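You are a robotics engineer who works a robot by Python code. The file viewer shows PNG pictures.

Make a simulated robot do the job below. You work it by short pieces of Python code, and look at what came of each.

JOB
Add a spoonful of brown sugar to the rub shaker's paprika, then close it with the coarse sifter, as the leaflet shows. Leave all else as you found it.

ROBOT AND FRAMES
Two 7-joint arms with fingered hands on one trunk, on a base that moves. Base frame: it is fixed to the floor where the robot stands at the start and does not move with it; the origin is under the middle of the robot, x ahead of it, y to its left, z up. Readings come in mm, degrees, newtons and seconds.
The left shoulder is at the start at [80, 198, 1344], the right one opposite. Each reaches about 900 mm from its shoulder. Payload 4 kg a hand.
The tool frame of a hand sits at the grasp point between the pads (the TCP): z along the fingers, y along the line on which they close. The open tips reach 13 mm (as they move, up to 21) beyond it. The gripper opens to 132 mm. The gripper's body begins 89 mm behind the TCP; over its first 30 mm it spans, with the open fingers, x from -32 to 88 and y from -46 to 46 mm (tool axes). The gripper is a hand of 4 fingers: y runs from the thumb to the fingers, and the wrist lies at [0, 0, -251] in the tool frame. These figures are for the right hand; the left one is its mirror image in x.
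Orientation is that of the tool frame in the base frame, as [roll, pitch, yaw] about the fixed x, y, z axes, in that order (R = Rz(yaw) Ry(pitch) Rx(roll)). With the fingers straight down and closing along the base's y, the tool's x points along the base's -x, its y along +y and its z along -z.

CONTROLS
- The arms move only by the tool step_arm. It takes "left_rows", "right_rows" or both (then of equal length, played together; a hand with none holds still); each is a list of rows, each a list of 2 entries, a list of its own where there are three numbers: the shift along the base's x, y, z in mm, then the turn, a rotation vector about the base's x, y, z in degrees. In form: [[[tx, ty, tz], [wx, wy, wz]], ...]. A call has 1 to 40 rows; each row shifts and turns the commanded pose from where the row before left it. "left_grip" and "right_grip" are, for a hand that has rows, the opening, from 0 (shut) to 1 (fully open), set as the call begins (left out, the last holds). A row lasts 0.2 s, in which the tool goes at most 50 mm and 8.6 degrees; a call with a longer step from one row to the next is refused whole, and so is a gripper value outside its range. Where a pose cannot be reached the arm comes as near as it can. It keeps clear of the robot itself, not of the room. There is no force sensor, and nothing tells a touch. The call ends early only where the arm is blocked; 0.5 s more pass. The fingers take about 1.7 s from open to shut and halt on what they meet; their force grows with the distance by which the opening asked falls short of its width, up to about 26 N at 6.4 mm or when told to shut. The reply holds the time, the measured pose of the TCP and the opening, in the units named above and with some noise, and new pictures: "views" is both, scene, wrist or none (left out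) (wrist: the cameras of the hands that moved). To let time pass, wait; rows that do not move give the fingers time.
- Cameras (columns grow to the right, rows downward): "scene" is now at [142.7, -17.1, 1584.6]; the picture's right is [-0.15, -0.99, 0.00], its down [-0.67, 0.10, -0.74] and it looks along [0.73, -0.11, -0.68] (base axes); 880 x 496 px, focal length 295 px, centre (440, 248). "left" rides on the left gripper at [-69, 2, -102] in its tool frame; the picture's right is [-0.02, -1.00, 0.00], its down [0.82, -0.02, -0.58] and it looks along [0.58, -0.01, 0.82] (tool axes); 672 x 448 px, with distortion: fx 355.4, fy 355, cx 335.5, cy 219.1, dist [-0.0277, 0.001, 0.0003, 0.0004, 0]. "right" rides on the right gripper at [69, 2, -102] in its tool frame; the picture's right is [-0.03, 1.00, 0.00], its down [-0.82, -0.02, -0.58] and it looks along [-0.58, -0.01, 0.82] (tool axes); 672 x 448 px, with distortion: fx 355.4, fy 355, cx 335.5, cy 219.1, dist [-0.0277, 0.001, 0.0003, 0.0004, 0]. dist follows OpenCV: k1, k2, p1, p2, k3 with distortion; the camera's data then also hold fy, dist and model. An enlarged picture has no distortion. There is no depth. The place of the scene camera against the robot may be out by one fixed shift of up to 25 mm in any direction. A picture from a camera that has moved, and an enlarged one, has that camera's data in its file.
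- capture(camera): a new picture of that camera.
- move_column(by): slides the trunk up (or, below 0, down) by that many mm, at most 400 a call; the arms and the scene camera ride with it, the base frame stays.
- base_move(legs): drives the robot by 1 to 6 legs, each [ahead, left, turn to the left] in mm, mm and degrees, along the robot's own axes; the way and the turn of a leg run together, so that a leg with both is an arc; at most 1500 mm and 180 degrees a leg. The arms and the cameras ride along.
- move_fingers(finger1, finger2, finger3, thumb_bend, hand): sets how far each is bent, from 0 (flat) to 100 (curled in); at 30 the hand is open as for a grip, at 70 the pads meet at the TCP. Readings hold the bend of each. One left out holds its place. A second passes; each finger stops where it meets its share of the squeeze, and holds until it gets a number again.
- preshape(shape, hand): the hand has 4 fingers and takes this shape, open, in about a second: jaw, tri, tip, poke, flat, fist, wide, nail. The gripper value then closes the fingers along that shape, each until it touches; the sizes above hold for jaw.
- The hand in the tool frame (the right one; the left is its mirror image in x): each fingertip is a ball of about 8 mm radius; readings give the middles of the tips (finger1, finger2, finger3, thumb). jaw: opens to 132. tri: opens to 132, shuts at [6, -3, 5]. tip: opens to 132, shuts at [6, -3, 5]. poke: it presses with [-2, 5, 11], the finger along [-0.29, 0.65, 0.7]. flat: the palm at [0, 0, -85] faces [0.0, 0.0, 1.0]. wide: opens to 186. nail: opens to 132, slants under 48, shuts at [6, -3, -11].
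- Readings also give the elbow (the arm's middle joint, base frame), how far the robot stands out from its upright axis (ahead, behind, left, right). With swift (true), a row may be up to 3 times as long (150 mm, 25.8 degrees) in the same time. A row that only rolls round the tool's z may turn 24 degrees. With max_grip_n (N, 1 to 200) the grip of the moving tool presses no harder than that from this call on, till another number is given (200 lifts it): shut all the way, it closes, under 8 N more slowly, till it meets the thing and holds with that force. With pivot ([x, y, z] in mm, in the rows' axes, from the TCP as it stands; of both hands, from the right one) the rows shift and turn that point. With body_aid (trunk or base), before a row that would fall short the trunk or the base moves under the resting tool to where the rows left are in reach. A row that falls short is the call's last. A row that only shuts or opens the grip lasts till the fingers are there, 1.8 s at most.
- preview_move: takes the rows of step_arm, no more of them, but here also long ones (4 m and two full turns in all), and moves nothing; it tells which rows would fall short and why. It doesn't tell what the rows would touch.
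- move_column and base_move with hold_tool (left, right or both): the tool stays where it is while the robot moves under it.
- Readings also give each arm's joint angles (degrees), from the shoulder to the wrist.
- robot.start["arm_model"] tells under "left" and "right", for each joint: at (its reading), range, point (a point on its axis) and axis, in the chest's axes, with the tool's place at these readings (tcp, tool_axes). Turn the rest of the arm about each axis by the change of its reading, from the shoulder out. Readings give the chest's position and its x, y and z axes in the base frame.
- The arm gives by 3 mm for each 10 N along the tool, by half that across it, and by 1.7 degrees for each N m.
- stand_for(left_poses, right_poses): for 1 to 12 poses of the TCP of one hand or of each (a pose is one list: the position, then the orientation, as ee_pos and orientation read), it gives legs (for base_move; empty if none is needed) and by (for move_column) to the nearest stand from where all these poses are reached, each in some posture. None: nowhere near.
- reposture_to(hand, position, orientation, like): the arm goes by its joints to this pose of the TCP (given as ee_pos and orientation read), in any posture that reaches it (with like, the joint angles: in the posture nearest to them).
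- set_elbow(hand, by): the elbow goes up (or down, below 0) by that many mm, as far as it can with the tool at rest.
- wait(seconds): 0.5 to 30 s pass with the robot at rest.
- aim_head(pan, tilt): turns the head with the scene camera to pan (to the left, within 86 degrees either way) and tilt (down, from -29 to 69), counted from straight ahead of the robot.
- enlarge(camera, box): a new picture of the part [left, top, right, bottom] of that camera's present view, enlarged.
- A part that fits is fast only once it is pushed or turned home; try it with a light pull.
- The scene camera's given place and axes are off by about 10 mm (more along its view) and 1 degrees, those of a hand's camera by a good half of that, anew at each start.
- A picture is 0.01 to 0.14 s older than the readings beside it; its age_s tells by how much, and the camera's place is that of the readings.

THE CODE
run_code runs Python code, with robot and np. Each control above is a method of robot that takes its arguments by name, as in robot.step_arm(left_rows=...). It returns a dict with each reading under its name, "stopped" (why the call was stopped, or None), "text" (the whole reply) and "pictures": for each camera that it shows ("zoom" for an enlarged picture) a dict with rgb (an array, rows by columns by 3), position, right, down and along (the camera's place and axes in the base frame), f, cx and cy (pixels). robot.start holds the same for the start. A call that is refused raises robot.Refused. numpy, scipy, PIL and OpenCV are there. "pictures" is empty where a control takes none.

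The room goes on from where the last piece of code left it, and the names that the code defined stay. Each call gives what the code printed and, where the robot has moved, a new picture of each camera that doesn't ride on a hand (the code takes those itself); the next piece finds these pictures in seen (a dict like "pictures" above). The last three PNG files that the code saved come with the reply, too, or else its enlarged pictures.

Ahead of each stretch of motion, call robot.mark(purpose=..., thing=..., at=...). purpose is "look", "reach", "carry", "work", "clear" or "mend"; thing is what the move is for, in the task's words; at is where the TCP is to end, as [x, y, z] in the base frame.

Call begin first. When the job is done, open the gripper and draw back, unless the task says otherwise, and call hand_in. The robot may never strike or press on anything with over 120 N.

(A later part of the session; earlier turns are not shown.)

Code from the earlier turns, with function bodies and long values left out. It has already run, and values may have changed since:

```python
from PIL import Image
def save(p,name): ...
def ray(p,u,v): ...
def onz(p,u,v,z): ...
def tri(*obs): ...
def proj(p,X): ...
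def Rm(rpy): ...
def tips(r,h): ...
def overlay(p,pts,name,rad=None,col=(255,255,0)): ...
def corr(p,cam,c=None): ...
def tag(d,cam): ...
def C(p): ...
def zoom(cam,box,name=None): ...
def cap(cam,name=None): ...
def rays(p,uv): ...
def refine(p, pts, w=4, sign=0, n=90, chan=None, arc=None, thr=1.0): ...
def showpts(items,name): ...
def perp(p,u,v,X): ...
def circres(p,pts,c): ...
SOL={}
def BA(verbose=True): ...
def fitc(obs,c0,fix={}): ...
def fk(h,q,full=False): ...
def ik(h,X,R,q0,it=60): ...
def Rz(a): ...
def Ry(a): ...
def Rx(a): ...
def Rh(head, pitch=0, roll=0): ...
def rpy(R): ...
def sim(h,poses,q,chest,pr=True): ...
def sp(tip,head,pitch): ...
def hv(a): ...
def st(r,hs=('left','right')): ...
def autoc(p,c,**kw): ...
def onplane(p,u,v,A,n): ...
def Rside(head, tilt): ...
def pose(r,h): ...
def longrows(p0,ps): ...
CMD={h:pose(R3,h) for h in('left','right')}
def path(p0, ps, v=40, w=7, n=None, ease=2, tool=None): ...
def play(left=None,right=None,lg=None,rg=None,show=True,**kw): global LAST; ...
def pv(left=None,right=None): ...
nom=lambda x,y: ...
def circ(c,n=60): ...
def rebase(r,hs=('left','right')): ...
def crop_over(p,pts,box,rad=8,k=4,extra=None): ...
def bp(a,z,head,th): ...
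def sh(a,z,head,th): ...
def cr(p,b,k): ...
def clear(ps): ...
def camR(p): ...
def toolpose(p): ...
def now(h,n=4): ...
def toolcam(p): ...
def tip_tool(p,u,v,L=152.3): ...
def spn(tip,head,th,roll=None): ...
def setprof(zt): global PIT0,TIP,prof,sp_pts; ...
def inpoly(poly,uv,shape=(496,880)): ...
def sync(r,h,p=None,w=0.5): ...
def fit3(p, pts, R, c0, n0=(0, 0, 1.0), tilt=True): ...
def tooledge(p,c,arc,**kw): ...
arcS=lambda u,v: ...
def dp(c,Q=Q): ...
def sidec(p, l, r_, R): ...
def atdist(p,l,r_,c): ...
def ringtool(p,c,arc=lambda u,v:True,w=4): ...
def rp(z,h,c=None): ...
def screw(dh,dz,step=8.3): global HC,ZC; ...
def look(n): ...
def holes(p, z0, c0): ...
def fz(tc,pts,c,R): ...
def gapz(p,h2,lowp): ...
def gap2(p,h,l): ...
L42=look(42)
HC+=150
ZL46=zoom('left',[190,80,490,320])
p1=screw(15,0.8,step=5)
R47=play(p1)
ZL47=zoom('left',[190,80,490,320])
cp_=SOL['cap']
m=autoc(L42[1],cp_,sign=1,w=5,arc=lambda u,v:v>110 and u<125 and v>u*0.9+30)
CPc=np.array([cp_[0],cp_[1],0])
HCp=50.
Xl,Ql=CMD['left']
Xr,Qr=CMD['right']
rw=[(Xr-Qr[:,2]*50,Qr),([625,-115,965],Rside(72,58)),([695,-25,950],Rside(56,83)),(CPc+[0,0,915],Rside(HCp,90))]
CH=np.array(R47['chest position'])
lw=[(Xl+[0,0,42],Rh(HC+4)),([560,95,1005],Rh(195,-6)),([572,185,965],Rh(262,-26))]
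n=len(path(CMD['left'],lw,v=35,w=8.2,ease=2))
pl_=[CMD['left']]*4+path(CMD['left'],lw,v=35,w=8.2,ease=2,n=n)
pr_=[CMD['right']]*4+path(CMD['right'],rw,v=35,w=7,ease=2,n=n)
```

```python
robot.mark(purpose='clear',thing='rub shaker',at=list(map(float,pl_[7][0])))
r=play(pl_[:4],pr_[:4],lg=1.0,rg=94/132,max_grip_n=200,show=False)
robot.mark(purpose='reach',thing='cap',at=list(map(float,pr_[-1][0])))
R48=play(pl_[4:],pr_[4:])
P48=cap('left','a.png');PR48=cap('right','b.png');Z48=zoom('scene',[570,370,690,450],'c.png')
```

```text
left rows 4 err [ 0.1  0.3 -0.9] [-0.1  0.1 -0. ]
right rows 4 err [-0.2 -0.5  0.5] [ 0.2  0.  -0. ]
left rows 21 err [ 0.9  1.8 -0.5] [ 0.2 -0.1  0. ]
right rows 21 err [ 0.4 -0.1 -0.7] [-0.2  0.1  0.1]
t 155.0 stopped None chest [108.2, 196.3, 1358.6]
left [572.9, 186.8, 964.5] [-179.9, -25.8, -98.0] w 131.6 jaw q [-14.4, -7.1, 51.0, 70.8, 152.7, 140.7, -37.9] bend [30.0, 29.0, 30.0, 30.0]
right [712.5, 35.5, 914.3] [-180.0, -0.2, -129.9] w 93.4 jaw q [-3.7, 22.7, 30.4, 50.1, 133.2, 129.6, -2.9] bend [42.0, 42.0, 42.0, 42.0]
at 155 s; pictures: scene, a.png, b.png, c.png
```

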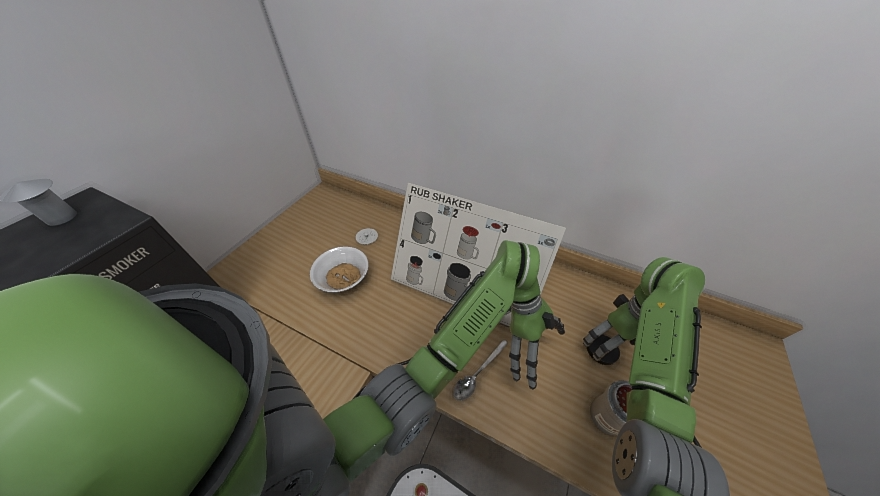

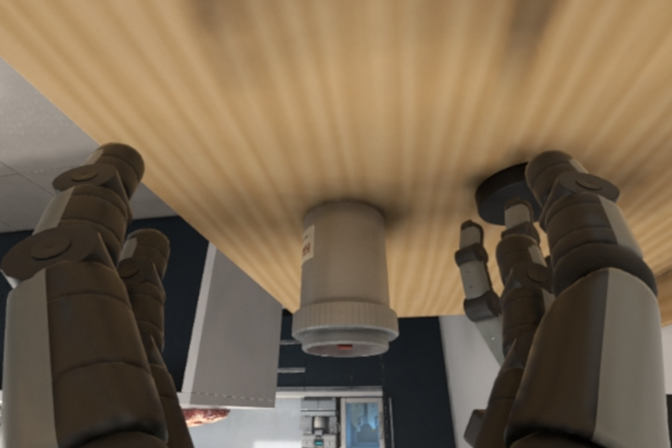

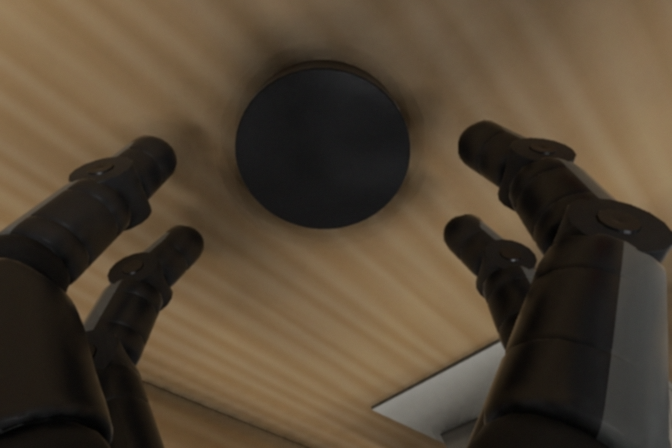

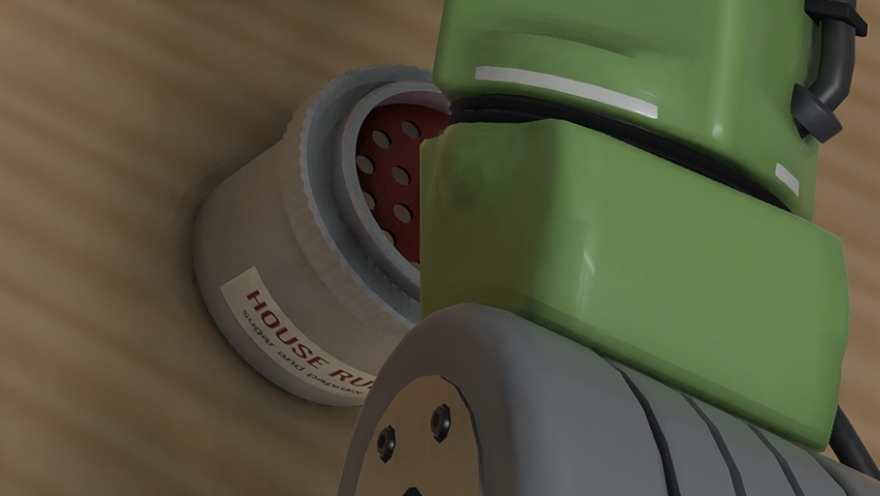

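```python
def captool(p,c,arc,w=6,R=37.8):
    q=tooledge(p,[*c,R],arc,sign=1,w=w);f0=fit3(toolcam(p),q,R,c,tilt=False)
    q=tooledge(p,[*f0[0][:3],R],arc,sign=1,w=2.5);return fit3(toolcam(p),q,R,c,tilt=False),q
f0,q=captool(PR48,[0,0,39.5],lambda u,v:v>120);print(f0)
ZL48=zoom('left',[275,275,415,368],'b.png')
m=autoc(Z48,[559,-2,979.3,30.9],sign=1,w=12,arc=lambda u,v:u<415)
print(fitc([m],[559,-2,979.3,30.9],{2:979.3,3:30.9}))
showpts([(PR48,q),m],'a.png')
print([onz(toolcam(PR48),*uv,5) for uv in[(153,160),(482,145),(184,246),(464,234)]],R48['right_fingertips'])
```

```text
(array([-0.06,  1.68, 38.91,  0.  , -0.  ]), 0.07)
(array([559.6 ,  -2.01, 979.3 ,  30.9 ]), 0.44)
[array([ 18.72, -52.76,   5.  ]), array([19.1 , 55.72,  5.  ]), array([-18.49, -53.15,   5.  ]), array([-17.53,  55.87,   5.  ])] [[18.5, 55.2, 5.7], [-17.9, 55.0, 5.1], [-18.9, -55.4, 5.3], [18.1, -54.9, 5.6]]
at 155 s; pictures: b.png, a.png
```

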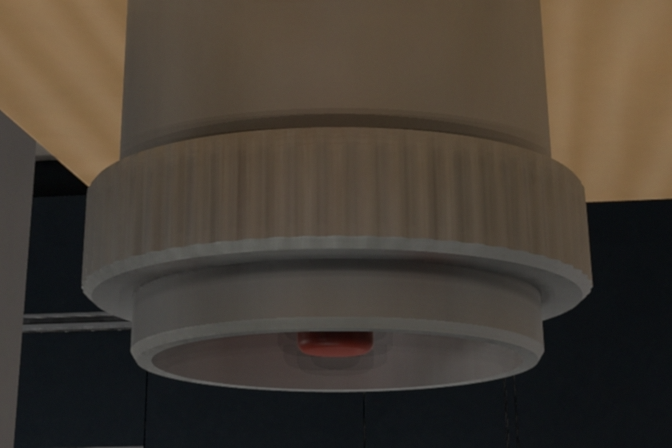

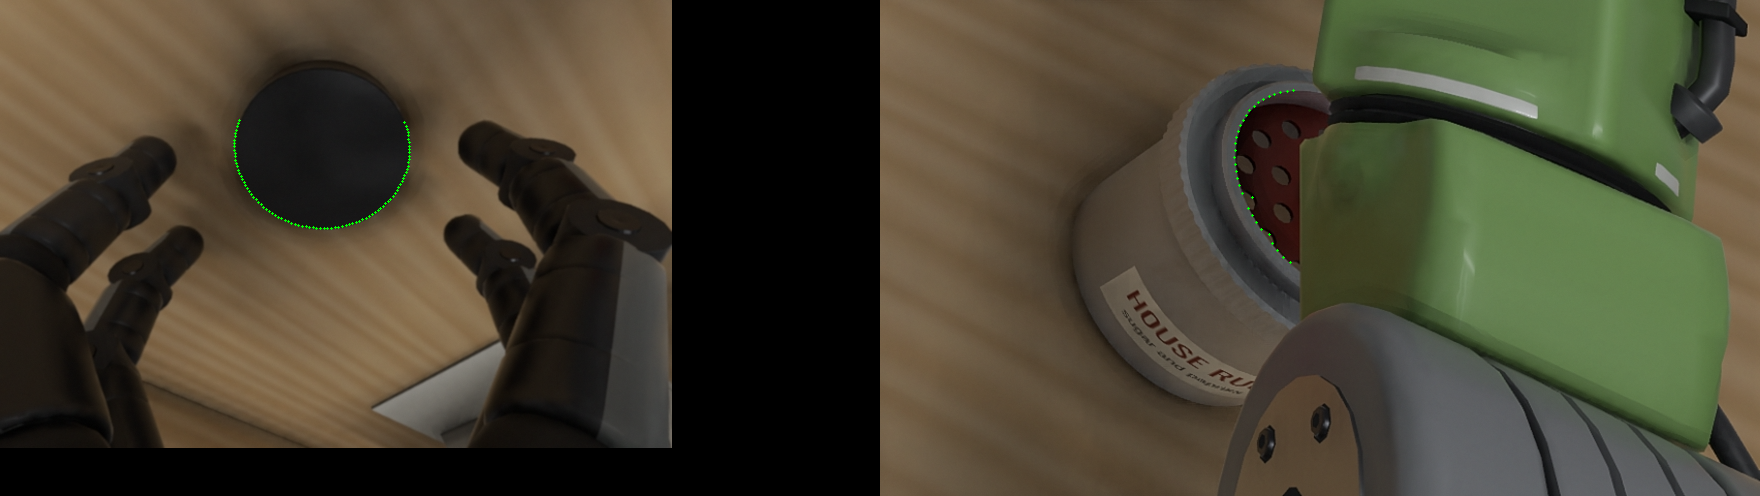

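```python
X,Q=CMD['right'];T=X+Q@np.array([-0.4,0.3,38.5])
robot.mark(purpose='reach',thing='cap',at=list(map(float,T)))
r=play(None,path(CMD['right'],[(T,Q)],v=14,ease=2),show=False)
Pa=cap('right');f0,q=captool(Pa,[0.4,1.4,0.4],lambda u,v:v>235);print(f0)
if np.linalg.norm(f0[0][:2]-[.4,1.4])<4:
    R49=play(None,[CMD['right']]*5,rg=0,max_grip_n=12);print(R49['right_fingertips'])
PR49=cap('right','a.png');f0,q=captool(PR49,[0.4,1.4,0.4],lambda u,v:v>250);print(f0)
```

```text
right rows 5 err [ 0.3 -1.5 -0.9] [-0.1  0.2  0.1]
(array([-0.61,  1.63,  0.52,  0.  , -0.  ]), 0.05)
right rows 5 err [ 0.3 -1.5 -0.9] [-0.1  0.2  0.1]
t 159.8 stopped None chest [108.2, 196.3, 1358.6]
right [712.5, 34.6, 875.6] [179.9, -0.2, -129.9] w 61.3 jaw q [-3.7, 24.3, 24.3, 49.3, 138.4, 121.1, 2.2] bend [52.0, 52.0, 51.0, 51.0]
[[17.9, 36.9, 4.9], [-18.2, 37.7, 5.0], [-17.9, -40.7, 4.7], [19.4, -39.6, 5.5]]
(array([ 0.26,  0.18, -0.65, -0.  , -0.  ]), 0.05)
at 160 s; pictures: scene, a.png
```

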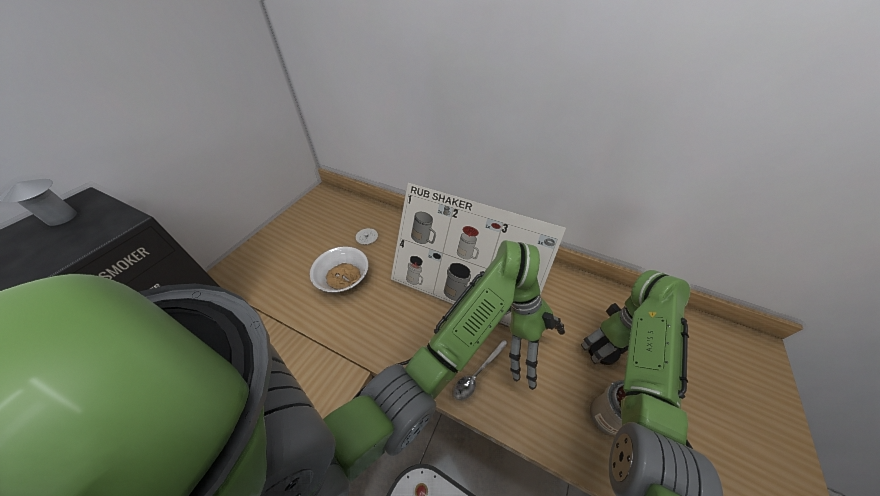

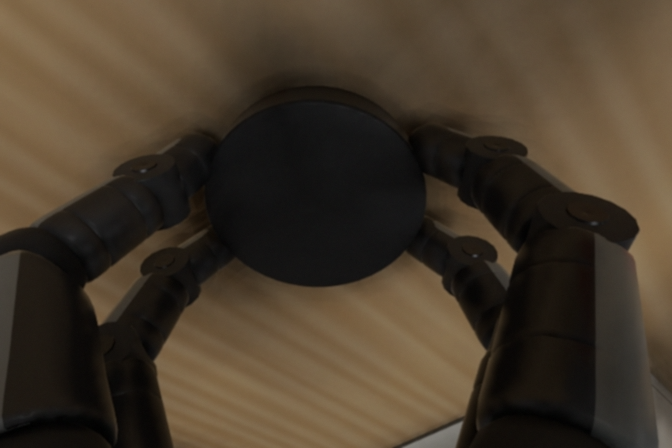

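```python
X,Q=CMD['right'];DC=np.array([-0.1,-1.3,0]);SH2=np.array([559.2,-2.2,0])
T=SH2+[0,0,999.5]-Q@DC
p1=path(CMD['right'],[(X+[0,0,30],Q),([692,30,975],Q),([630,13,1005],Q),(T+[12,3,5],Q),(T,Q)],v=30,ease=3);pv(None,p1)
robot.mark(purpose='carry',thing='cap',at=list(map(float,T)))
R50=play(None,p1)
PR50=cap('right','a.png');ZL50=zoom('left',[255,285,435,405],'b.png');Z50=zoom('scene',[570,370,690,450],'c.png')
f0,q=captool(PR50,[0.4,0.2,-0.4],lambda u,v:v>250);print(f0)
```

```text
every row is in reach
right fingertips at the last pose, as now bent (base frame): [[518.0, 8.0, 994.0], [540.0, 36.0, 994.0], [600.0, -14.0, 994.0], [575.0, -41.0, 994.0]]
right rows 12 err [ 0.2 -0.2 -0.7] [-0.1  0.1  0.1]
t 162.6 stopped None chest [107.1, 197.8, 1367.4]
right [558.3, -1.6, 998.8] [-180.0, -0.1, -129.9] w 61.1 jaw q [0.5, -27.2, 81.7, 61.6, 112.7, 156.4, -27.7] bend [52.0, 52.0, 51.0, 51.0]
(array([ 0.32,  0.2 , -0.62,  0.  , -0.  ]), 0.02)
at 163 s; pictures: scene, a.png, b.png, c.png
```

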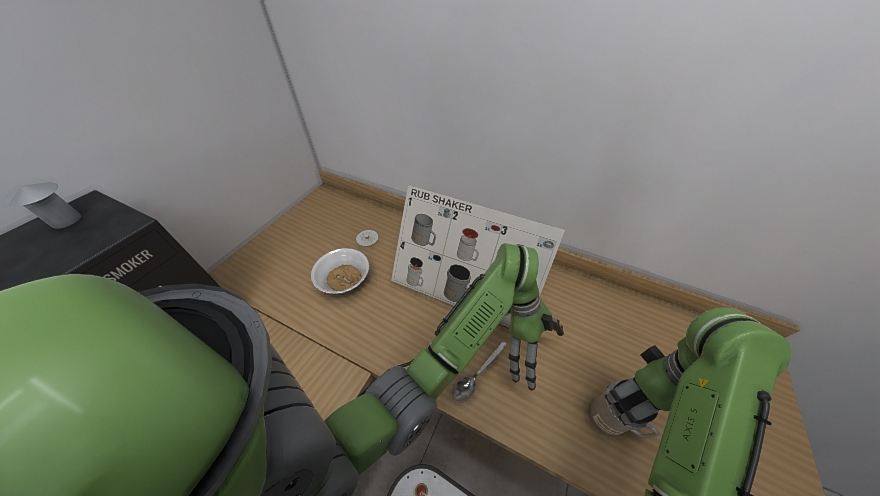

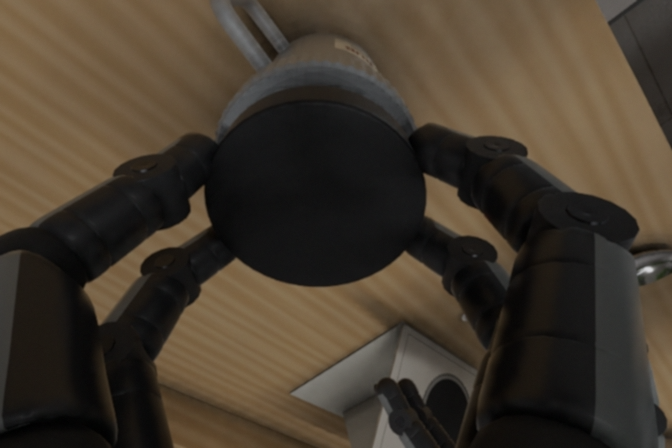

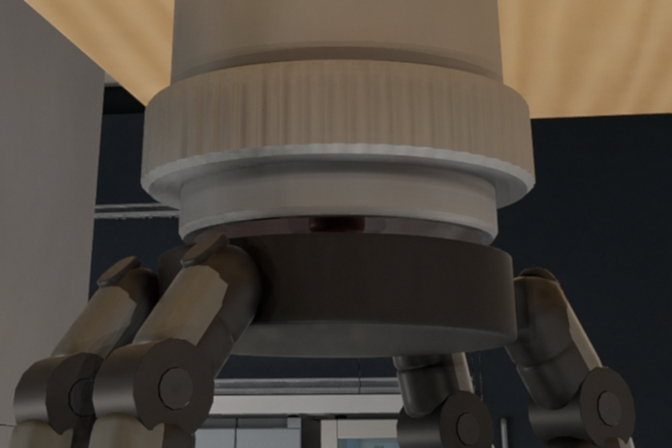

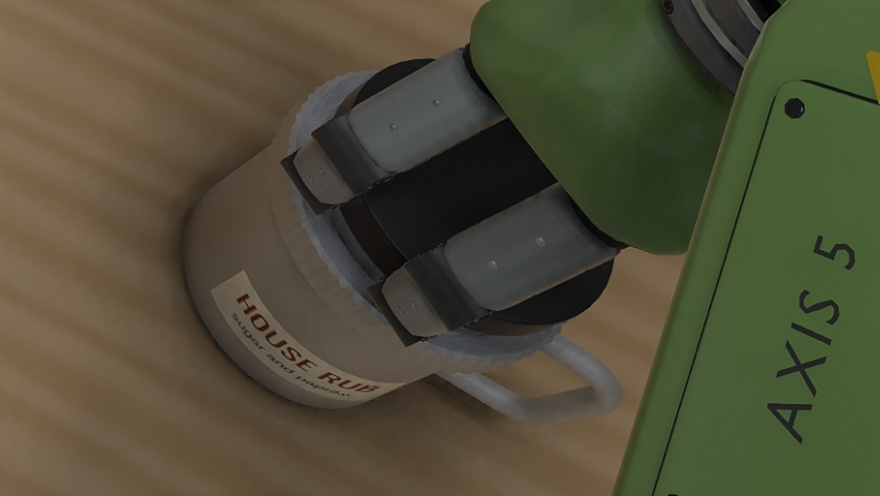

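```python
cs=[559.2,-2.2,979]
a=atdist(ZL50,(179,231),(498,234),cs);b=atdist(ZL50,(157.5,266),(513,270),cs);print(a,b,b-a)
ZR50=zoom('right',[195,20,435,180]);a_=(255*(np.clip(ZR50['rgb']/120.,0,1))**0.7).astype(np.uint8);Image.fromarray(a_).resize((1344,896),Image.BICUBIC).save('a.png')
X,Q=toolpose(PR50);cc=X+Q@f0[0][:3];print('cap top',cc)
tc=C(ZR50)
showpts([(ZR50,proj(tc,np.vstack([circ([cc[0],cc[1],cc[2]-14.3,37.8],90),circ([cc[0],cc[1],cc[2]-14.3-(b-a)[2]-10,42.3],90)])))],'b.png')
```

```text
[559.93  -2.27 976.91] [559.13  -2.19 984.14] [-0.8   0.08  7.22]
cap top [556.71  -1.81 998.7 ]
at 163 s; pictures: a.png, b.png
```

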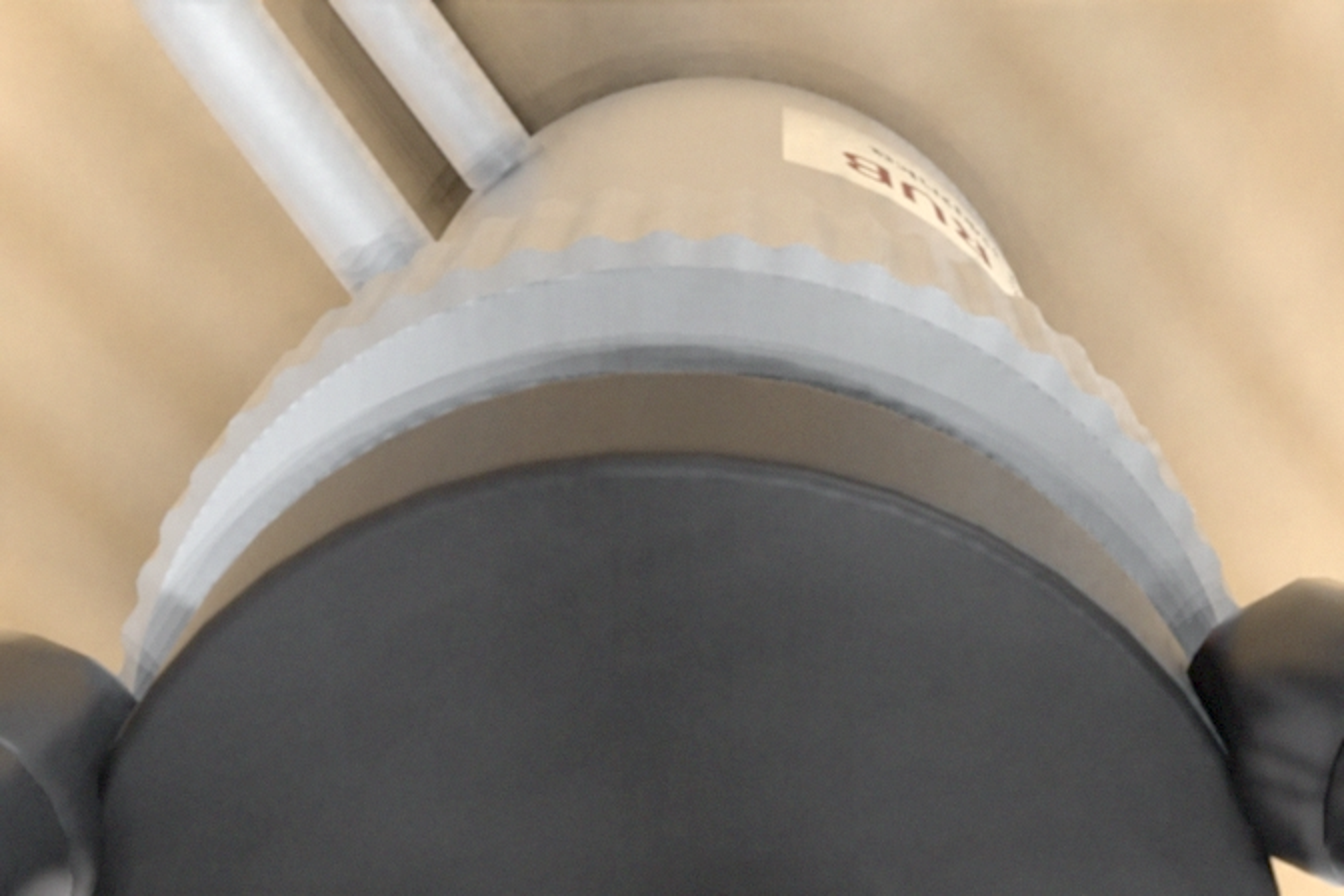

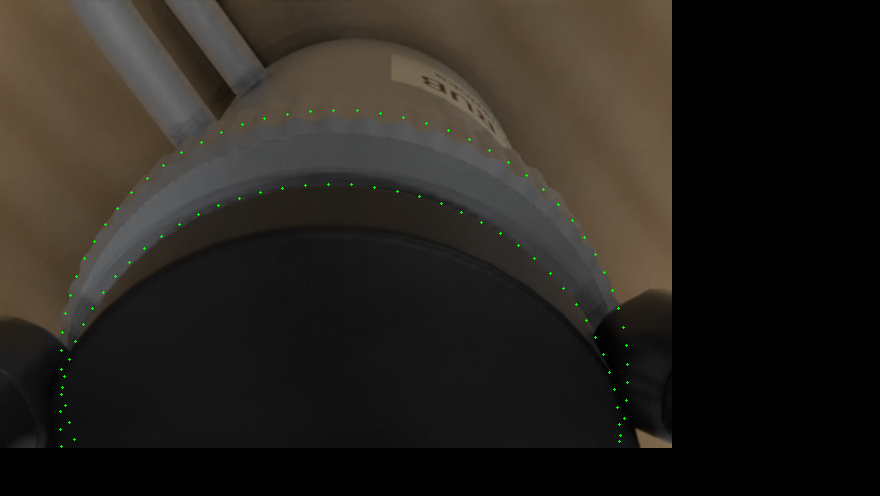

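```python
X,Q=CMD['right'];T=X+[0.8,0.8,-15]
robot.mark(purpose='carry',thing='cap',at=list(map(float,T)))
R51=play(None,path(CMD['right'],[(X+[.8,.8,-4],Q),(T,Q)],v=4,ease=1))
PR51=cap('right','a.png');ZL51=zoom('left',[255,285,435,405],'b.png')
f0,q=captool(PR51,[0.4,0.2,-0.6],lambda u,v:v>250);print(f0,R51['right_fingertips'])
```

```text
right rows 5 err [-0.7 -0.3  0.3] [-0.1  0.1  0.1]
t 164.2 stopped None chest [107.0, 198.0, 1367.4]
right [558.2, -0.9, 984.8] [-180.0, -0.1, -129.9] w 61.1 jaw q [0.4, -25.9, 77.3, 63.7, 114.7, 154.1, -25.6] bend [52.0, 52.0, 51.0, 51.0]
(array([-0.27,  0.16, -0.36, -0.  , -0.  ]), 0.05) [[17.9, 36.9, 4.9], [-18.2, 37.7, 5.0], [-17.9, -40.7, 4.7], [19.4, -39.6, 5.5]]
at 164 s; pictures: scene, a.png, b.png
```

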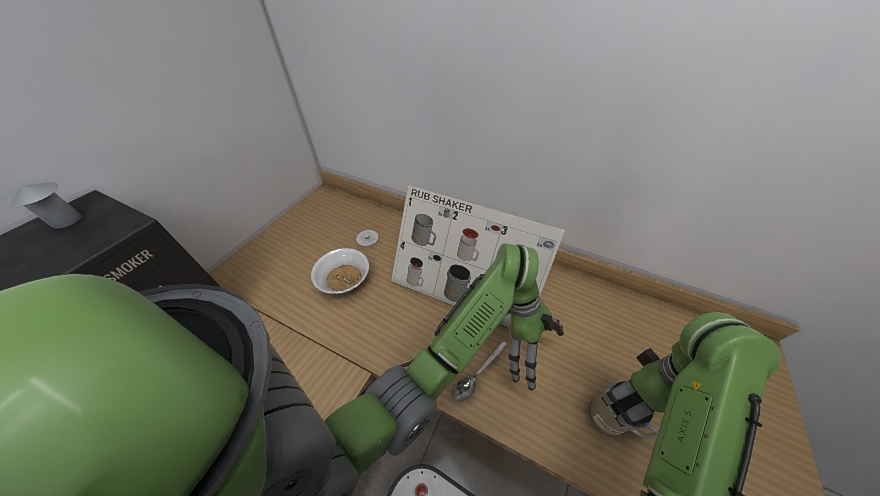

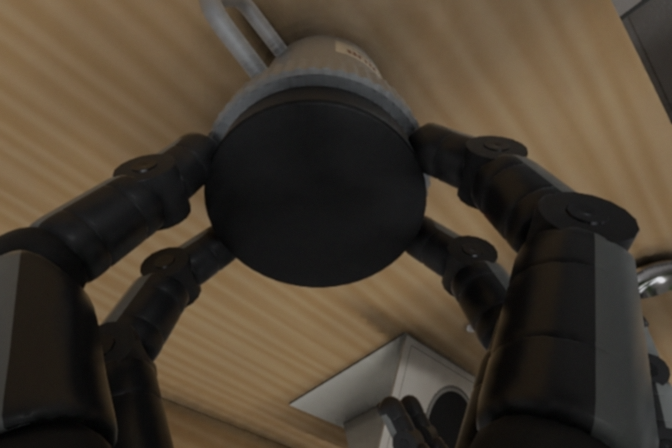

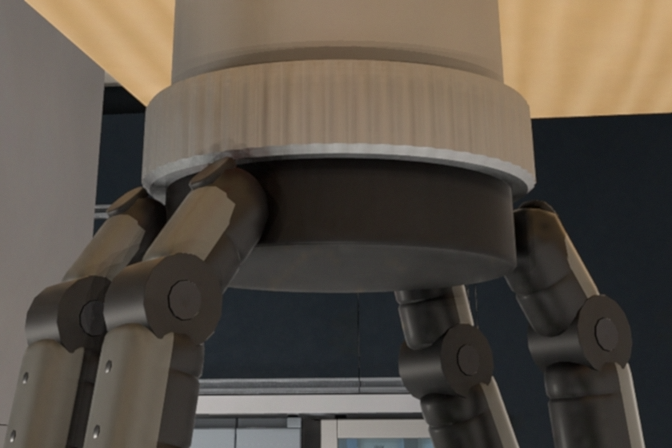

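```python
ZLa=zoom('left',[335,310,405,357])
X,Q=CMD['right'];T=X+[0,0,-6.5]
robot.mark(purpose='work',thing='cap',at=list(map(float,T)))
R52=play(None,path(CMD['right'],[(T,Q)],v=2.2,ease=1),max_grip_n=200)
PR52=cap('right');ZL52=zoom('left',[255,285,435,405],'b.png');ZLb=zoom('left',[335,310,405,357])
def br(p,s=150): return (255*(np.clip(p['rgb']/s,0,1))**0.7).astype(np.uint8)
Image.fromarray(np.hstack([br(ZLa),br(ZLb)])).save('a.png')
f0,q=captool(PR52,[0.4,0.2,-0.6],lambda u,v:v>250);print(f0,R52['right_fingertips'],toolpose(PR52)[0])
```

```text
right rows 4 err [-0.  -0.8  5.1] [ 0.  -0.1 -0. ]
t 165.3 stopped None chest [104.5, 198.0, 1367.0]
right [558.9, -1.4, 983.1] [-179.9, 0.1, -130.0] w 59.7 jaw q [0.5, -25.4, 76.4, 64.1, 115.1, 153.6, -25.2] bend [53.0, 53.0, 52.0, 51.0]
(array([-0.22,  0.39, -1.12, -0.  , -0.  ]), 0.02) [[17.9, 36.9, 4.9], [-18.0, 37.2, 4.9], [-18.1, -39.1, 5.0], [18.9, -38.4, 4.8]] [558.54  -1.76 984.42]
at 165 s; pictures: scene, b.png, a.png
```

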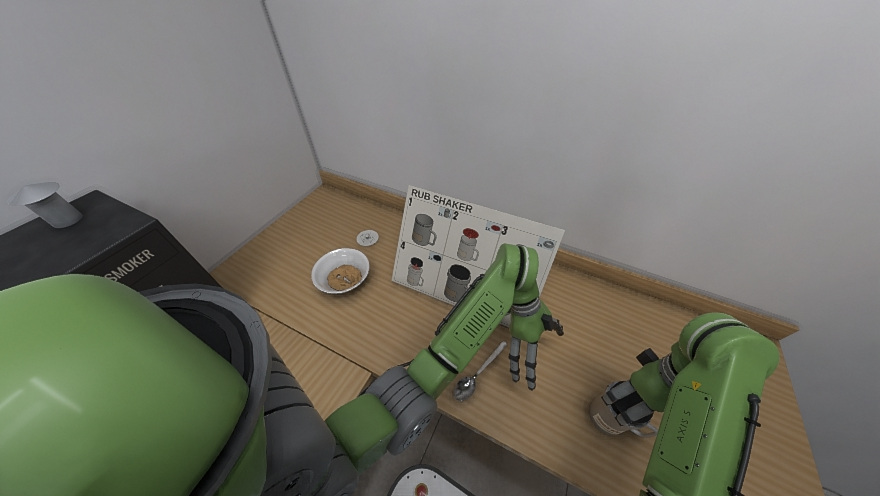

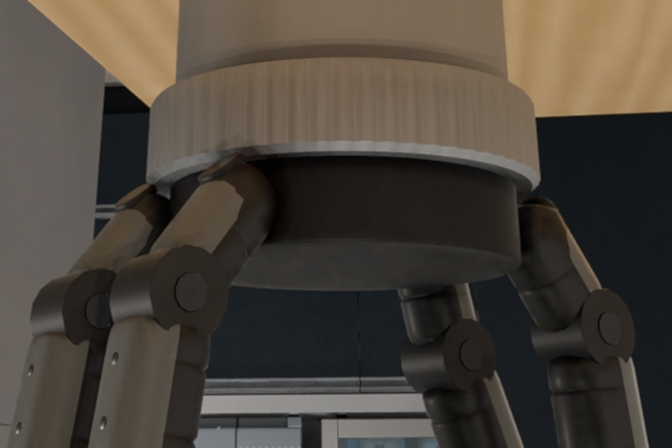

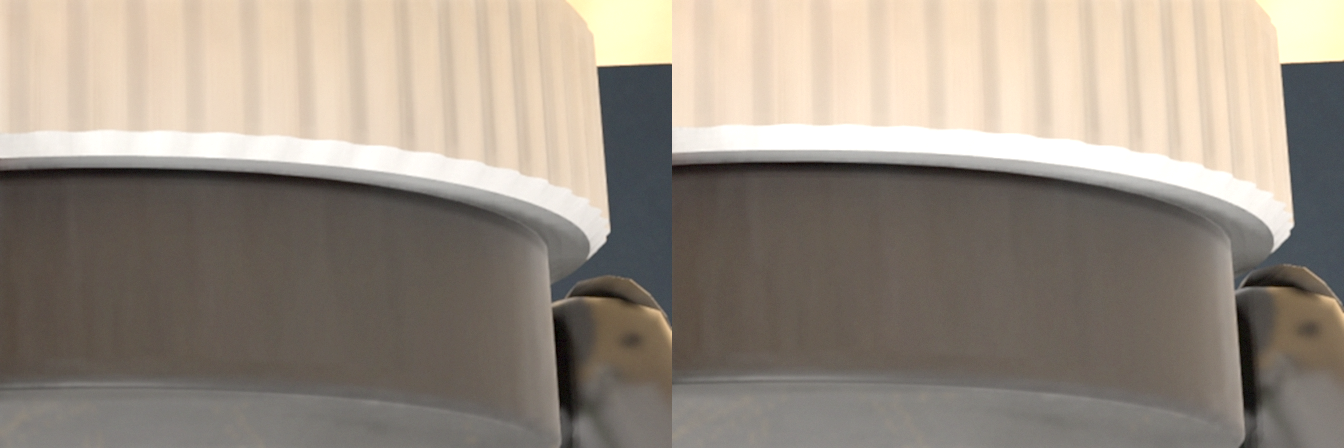

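```python
X,Q=CMD['right'];T=X+[0,0,9.5]
robot.mark(purpose='work',thing='cap',at=list(map(float,T)))
R53=play(None,path(CMD['right'],[(T,Q)],v=3.2,ease=1))
ZL53=zoom('left',[255,285,435,405],'b.png');ZLc=zoom('left',[335,310,405,357]);ZLd=zoom('left',[225,190,480,370],'c.png')
Image.fromarray(np.hstack([br(ZLb),br(ZLc)])).save('a.png')
```

```text
right rows 4 err [-1.3 -1.  -1.7] [-0.   0.1  0.2]
t 166.4 stopped None chest [106.8, 196.6, 1368.0]
right [557.6, -1.6, 985.8] [179.9, -0.1, -129.8] w 59.7 jaw q [0.4, -26.3, 77.9, 63.6, 114.3, 154.5, -25.9] bend [53.0, 53.0, 52.0, 51.0]
at 166 s; pictures: scene, b.png, c.png, a.png
```

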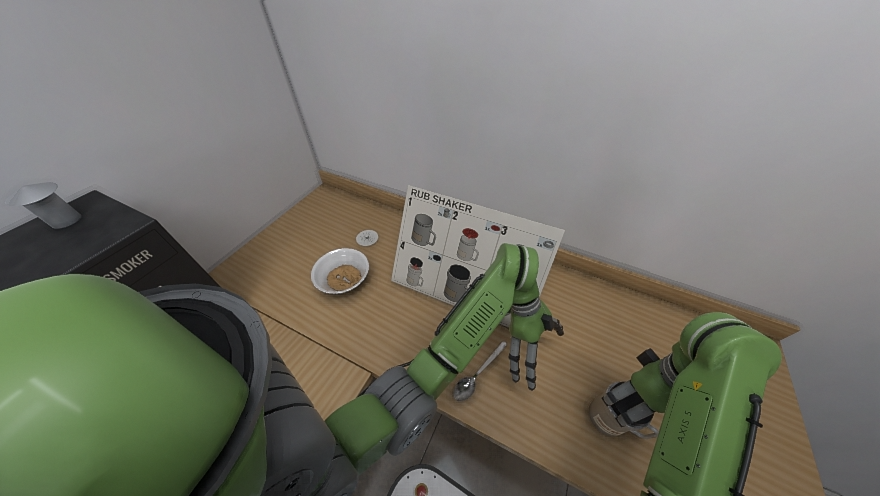

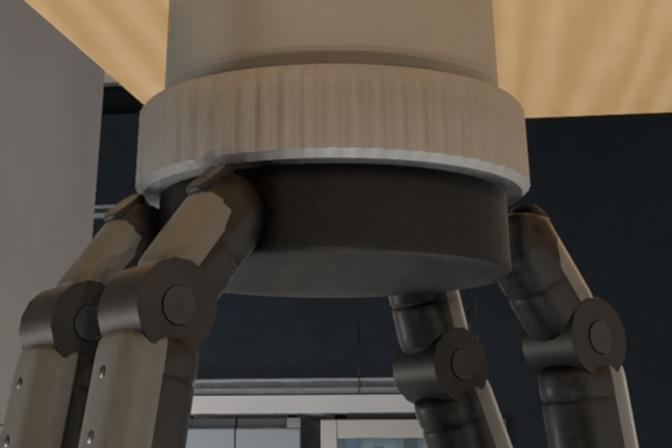

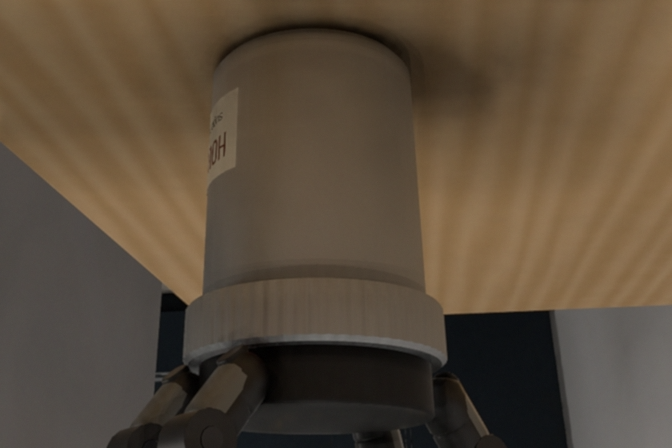

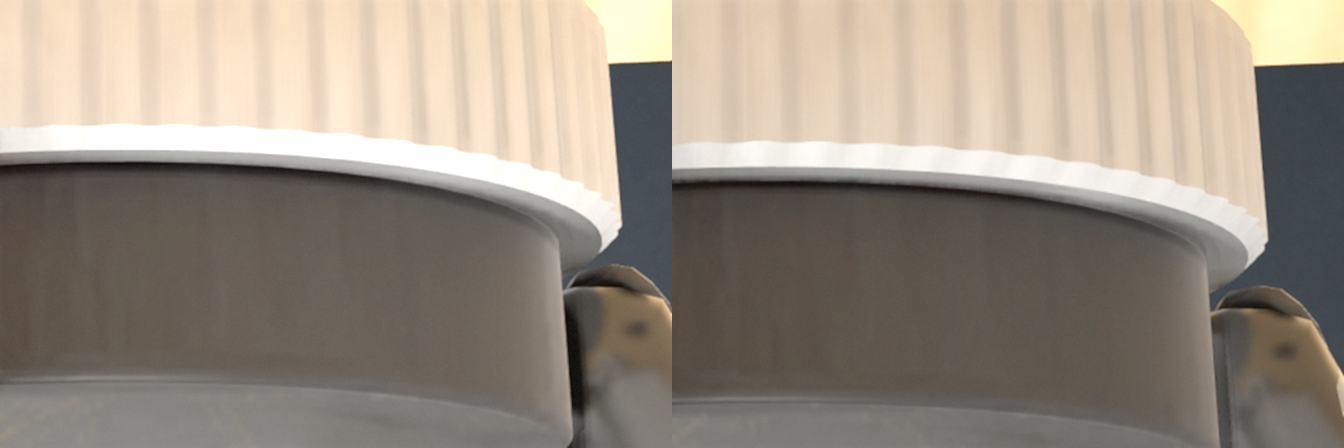

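```python
X,Q=CMD['right']
robot.mark(purpose='work',thing='cap',at=list(map(float,X+[0,0,-8.5])))
r=play(None,[(X+[0,0,z],Q) for z in(-2,-4.5,-7,-8.5,-8.5,-6,-3.5)],show=False)
ZLe=zoom('left',[335,310,405,357])
X,Q=CMD['right']
rw=[(X+[0,0,38],Q),([590,-90,1035],Rside(55,80)),([600,-170,1040],Rside(58,70))]
p1=[CMD['right']]*3+path(CMD['right'],rw,v=35,ease=2);pv(None,p1)
Image.fromarray(np.hstack([br(ZLb),br(ZLe)])).save('a.png')
```

```text
right rows 7 err [-0.2 -1.3  0.6] [-0.  0.  0.]
every row is in reach
right fingertips at the last pose, as now bent (base frame): [[560.0, -164.0, 1028.0], [578.0, -135.0, 1041.0], [643.0, -175.0, 1041.0], [623.0, -204.0, 1028.0]]
at 168 s; pictures: scene, a.png
```

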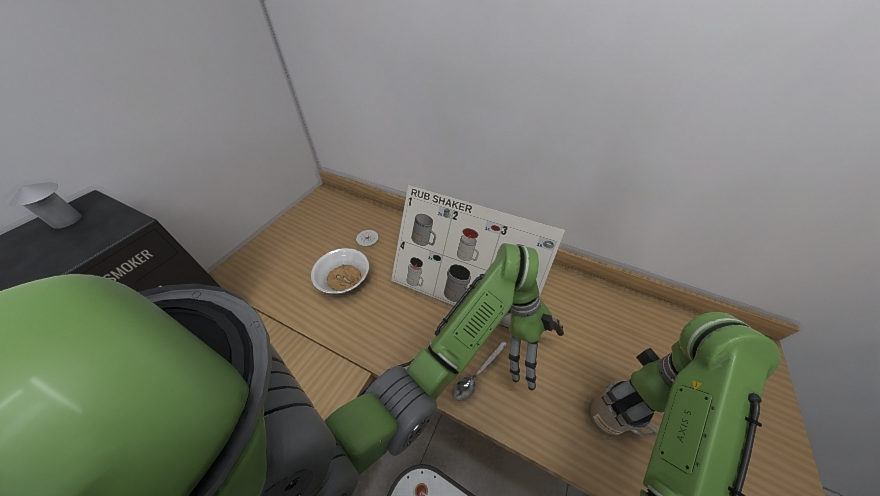

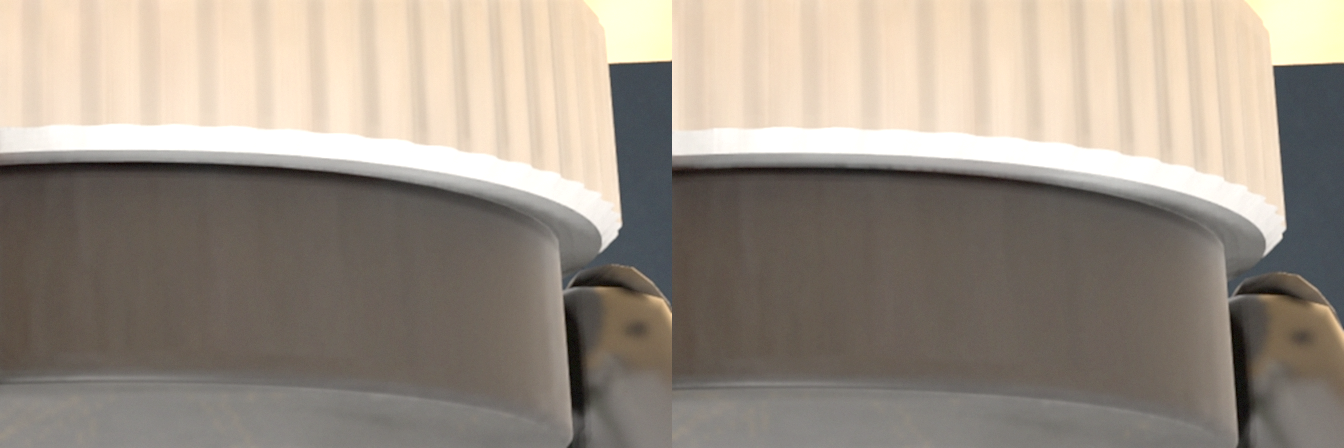

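```python
print(len(p1), np.round(p1[0][0],1), np.round(p1[-1][0],1), np.round(CMD['right'][0],1))
robot.mark(purpose='clear',thing='cap',at=list(map(float,p1[-1][0])))
R=play(None,p1,rg=1.0)
print(R['text'][:1500])
zoom('left',[225,190,480,370],'a.png')
zoom('scene',[290,230,720,470],'b.png')
```

```text
12 [558.9  -0.6 984. ] [ 600. -170. 1040.] [558.9  -0.6 984. ]
right rows 12 err [ 0.4 -1.   0.9] [-0.1  0.3 -0. ]
t 172.9 stopped None chest [106.4, 197.1, 1367.3]
right [600.4, -171.0, 1040.9] [179.8, 19.8, -122.1] w 131.9 jaw q [33.6, -6.3, 75.8, 46.8, 136.6, 154.2, -57.1] bend [29.0, 30.0, 30.0, 30.0]
t: 172.9
left_ee_pos: [573.5, 185.0, 963.6]
left_orientation: [-179.9, -25.8, -97.9]
left_gripper_width: 131.6
left_shape: jaw
left_bend: [30.0, 29.0, 30.0, 30.0]
left_fingertips: [[-18.3, 74.3, 5.5], [18.0, 72.9, 4.9], [18.3, -73.8, 6.4], [-19.1, -74.5, 5.8]]
left_joint angles: [-14.3, -3.5, 42.5, 76.7, 151.6, 142.4, -38.7]
left_elbow: [301.4, 363.1, 1093.3]
right_ee_pos: [600.4, -171.0, 1040.9]
right_orientation: [179.8, 19.8, -122.1]
right_gripper_width: 131.9
right_shape: jaw
right_bend: [29.0, 30.0, 30.0, 30.0]
right_fingertips: [[18.1, 74.2, 5.3], [-17.7, 73.8, 4.3], [-17.7, -73.9, 4.4], [17.8, -74.0, 6.1]]
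right_joint angles: [33.6, -6.3, 75.8, 46.8, 136.6, 154.2, -57.1]
right_elbow: [311.7, -81.7, 1175.8]
right joints allow a turn about the tool's z of: [230.0, -120.0]
trunk travel left (down, up): [-777.0, 63.0]
robot x, y, heading: [103.1, 196.5, 0.1]
stands out: [580.0, 275.0, 279.0, 498.0]
chest position: [106.4, 197.1, 1367.3]
chest axes: [[1.0, 0.0031, -0.0021], [-0.0031, 1.0, 0.0007], [0.0021, -0.0007, 1.0]]
head pan, tilt: [30.0, 48.1]
at 173 s; pictures: scene, a.png, b.png
```

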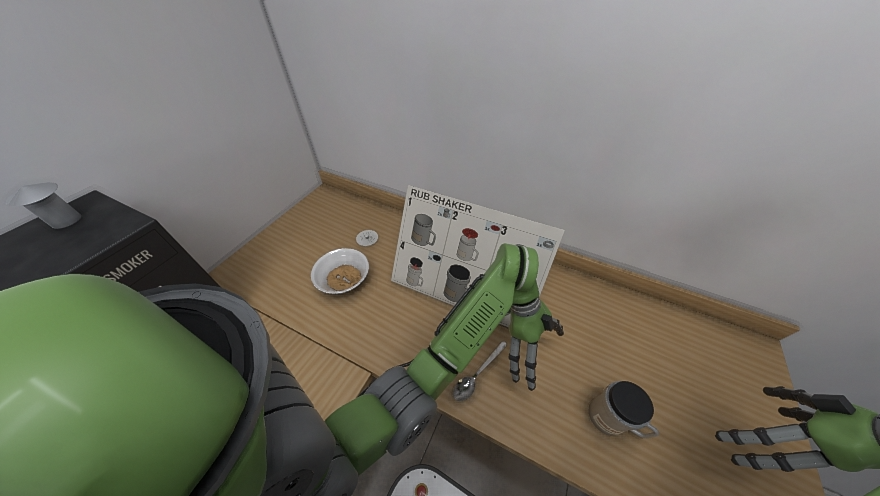

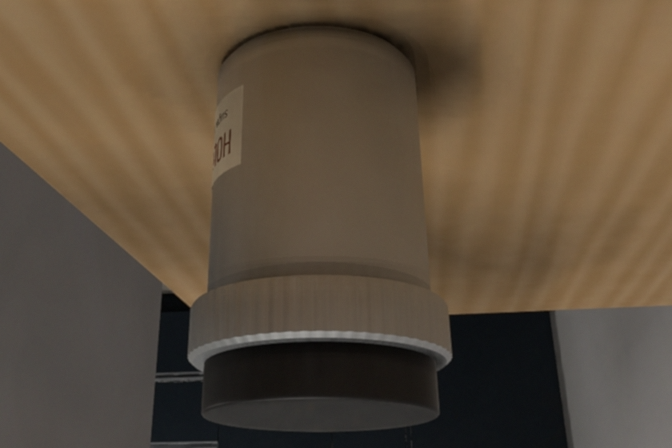

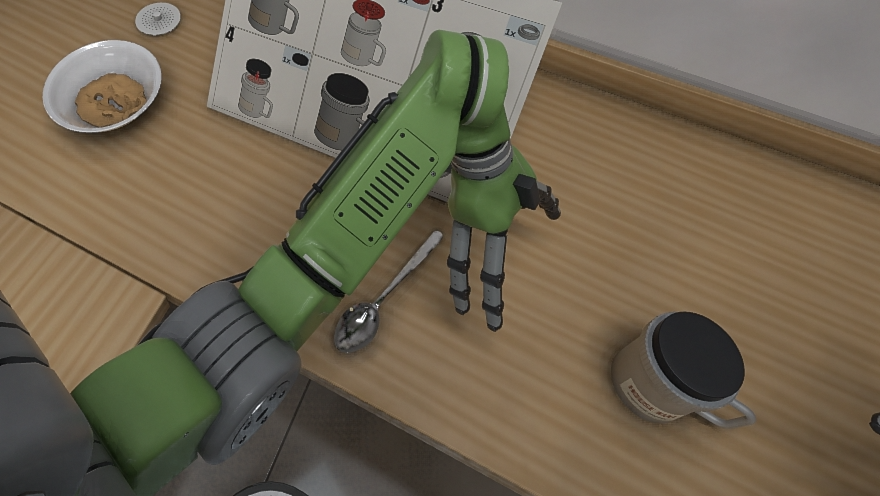

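```python
zoom('scene',[560,365,700,455],'a.png')
zoom('scene',[290,215,430,305],'b.png')
zoom('scene',[420,330,560,420],'c.png')
```

```text
at 173 s; pictures: a.png, b.png, c.png
```

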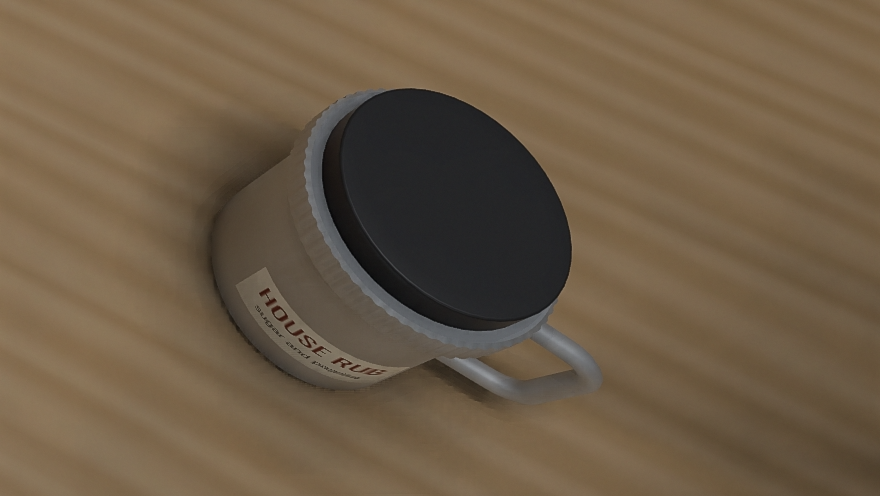

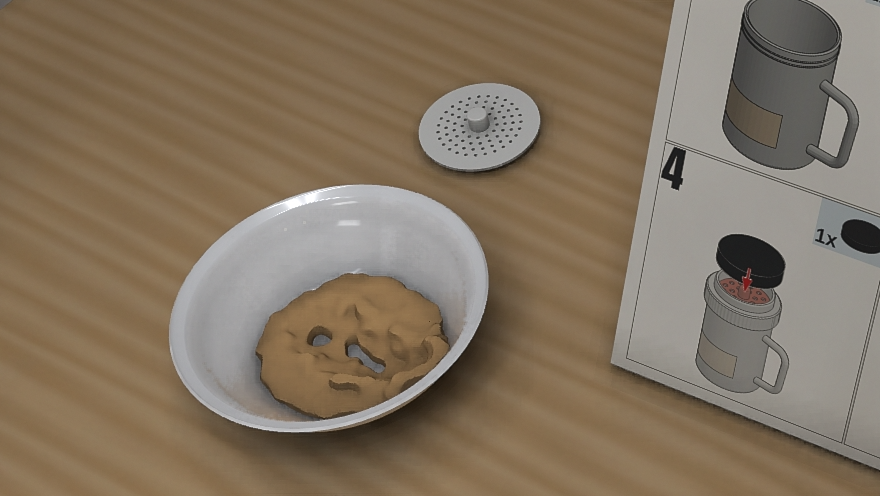

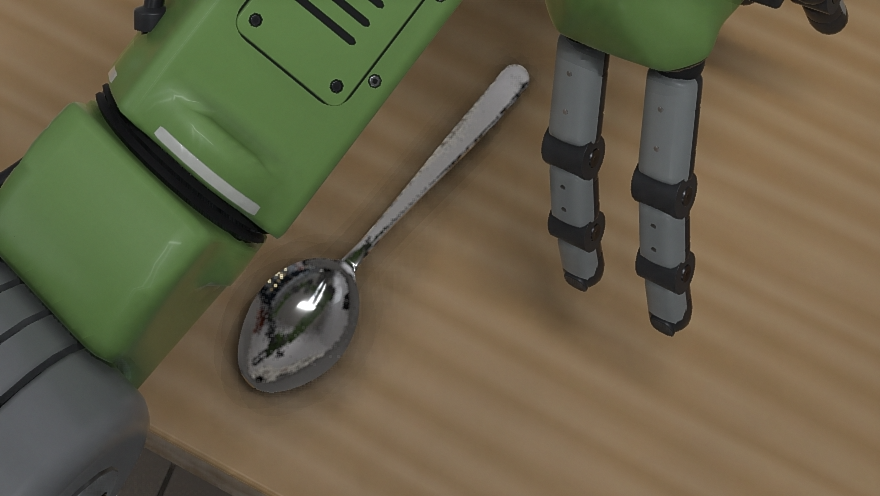

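Request:
hand_in()

```text
Handed in.
```

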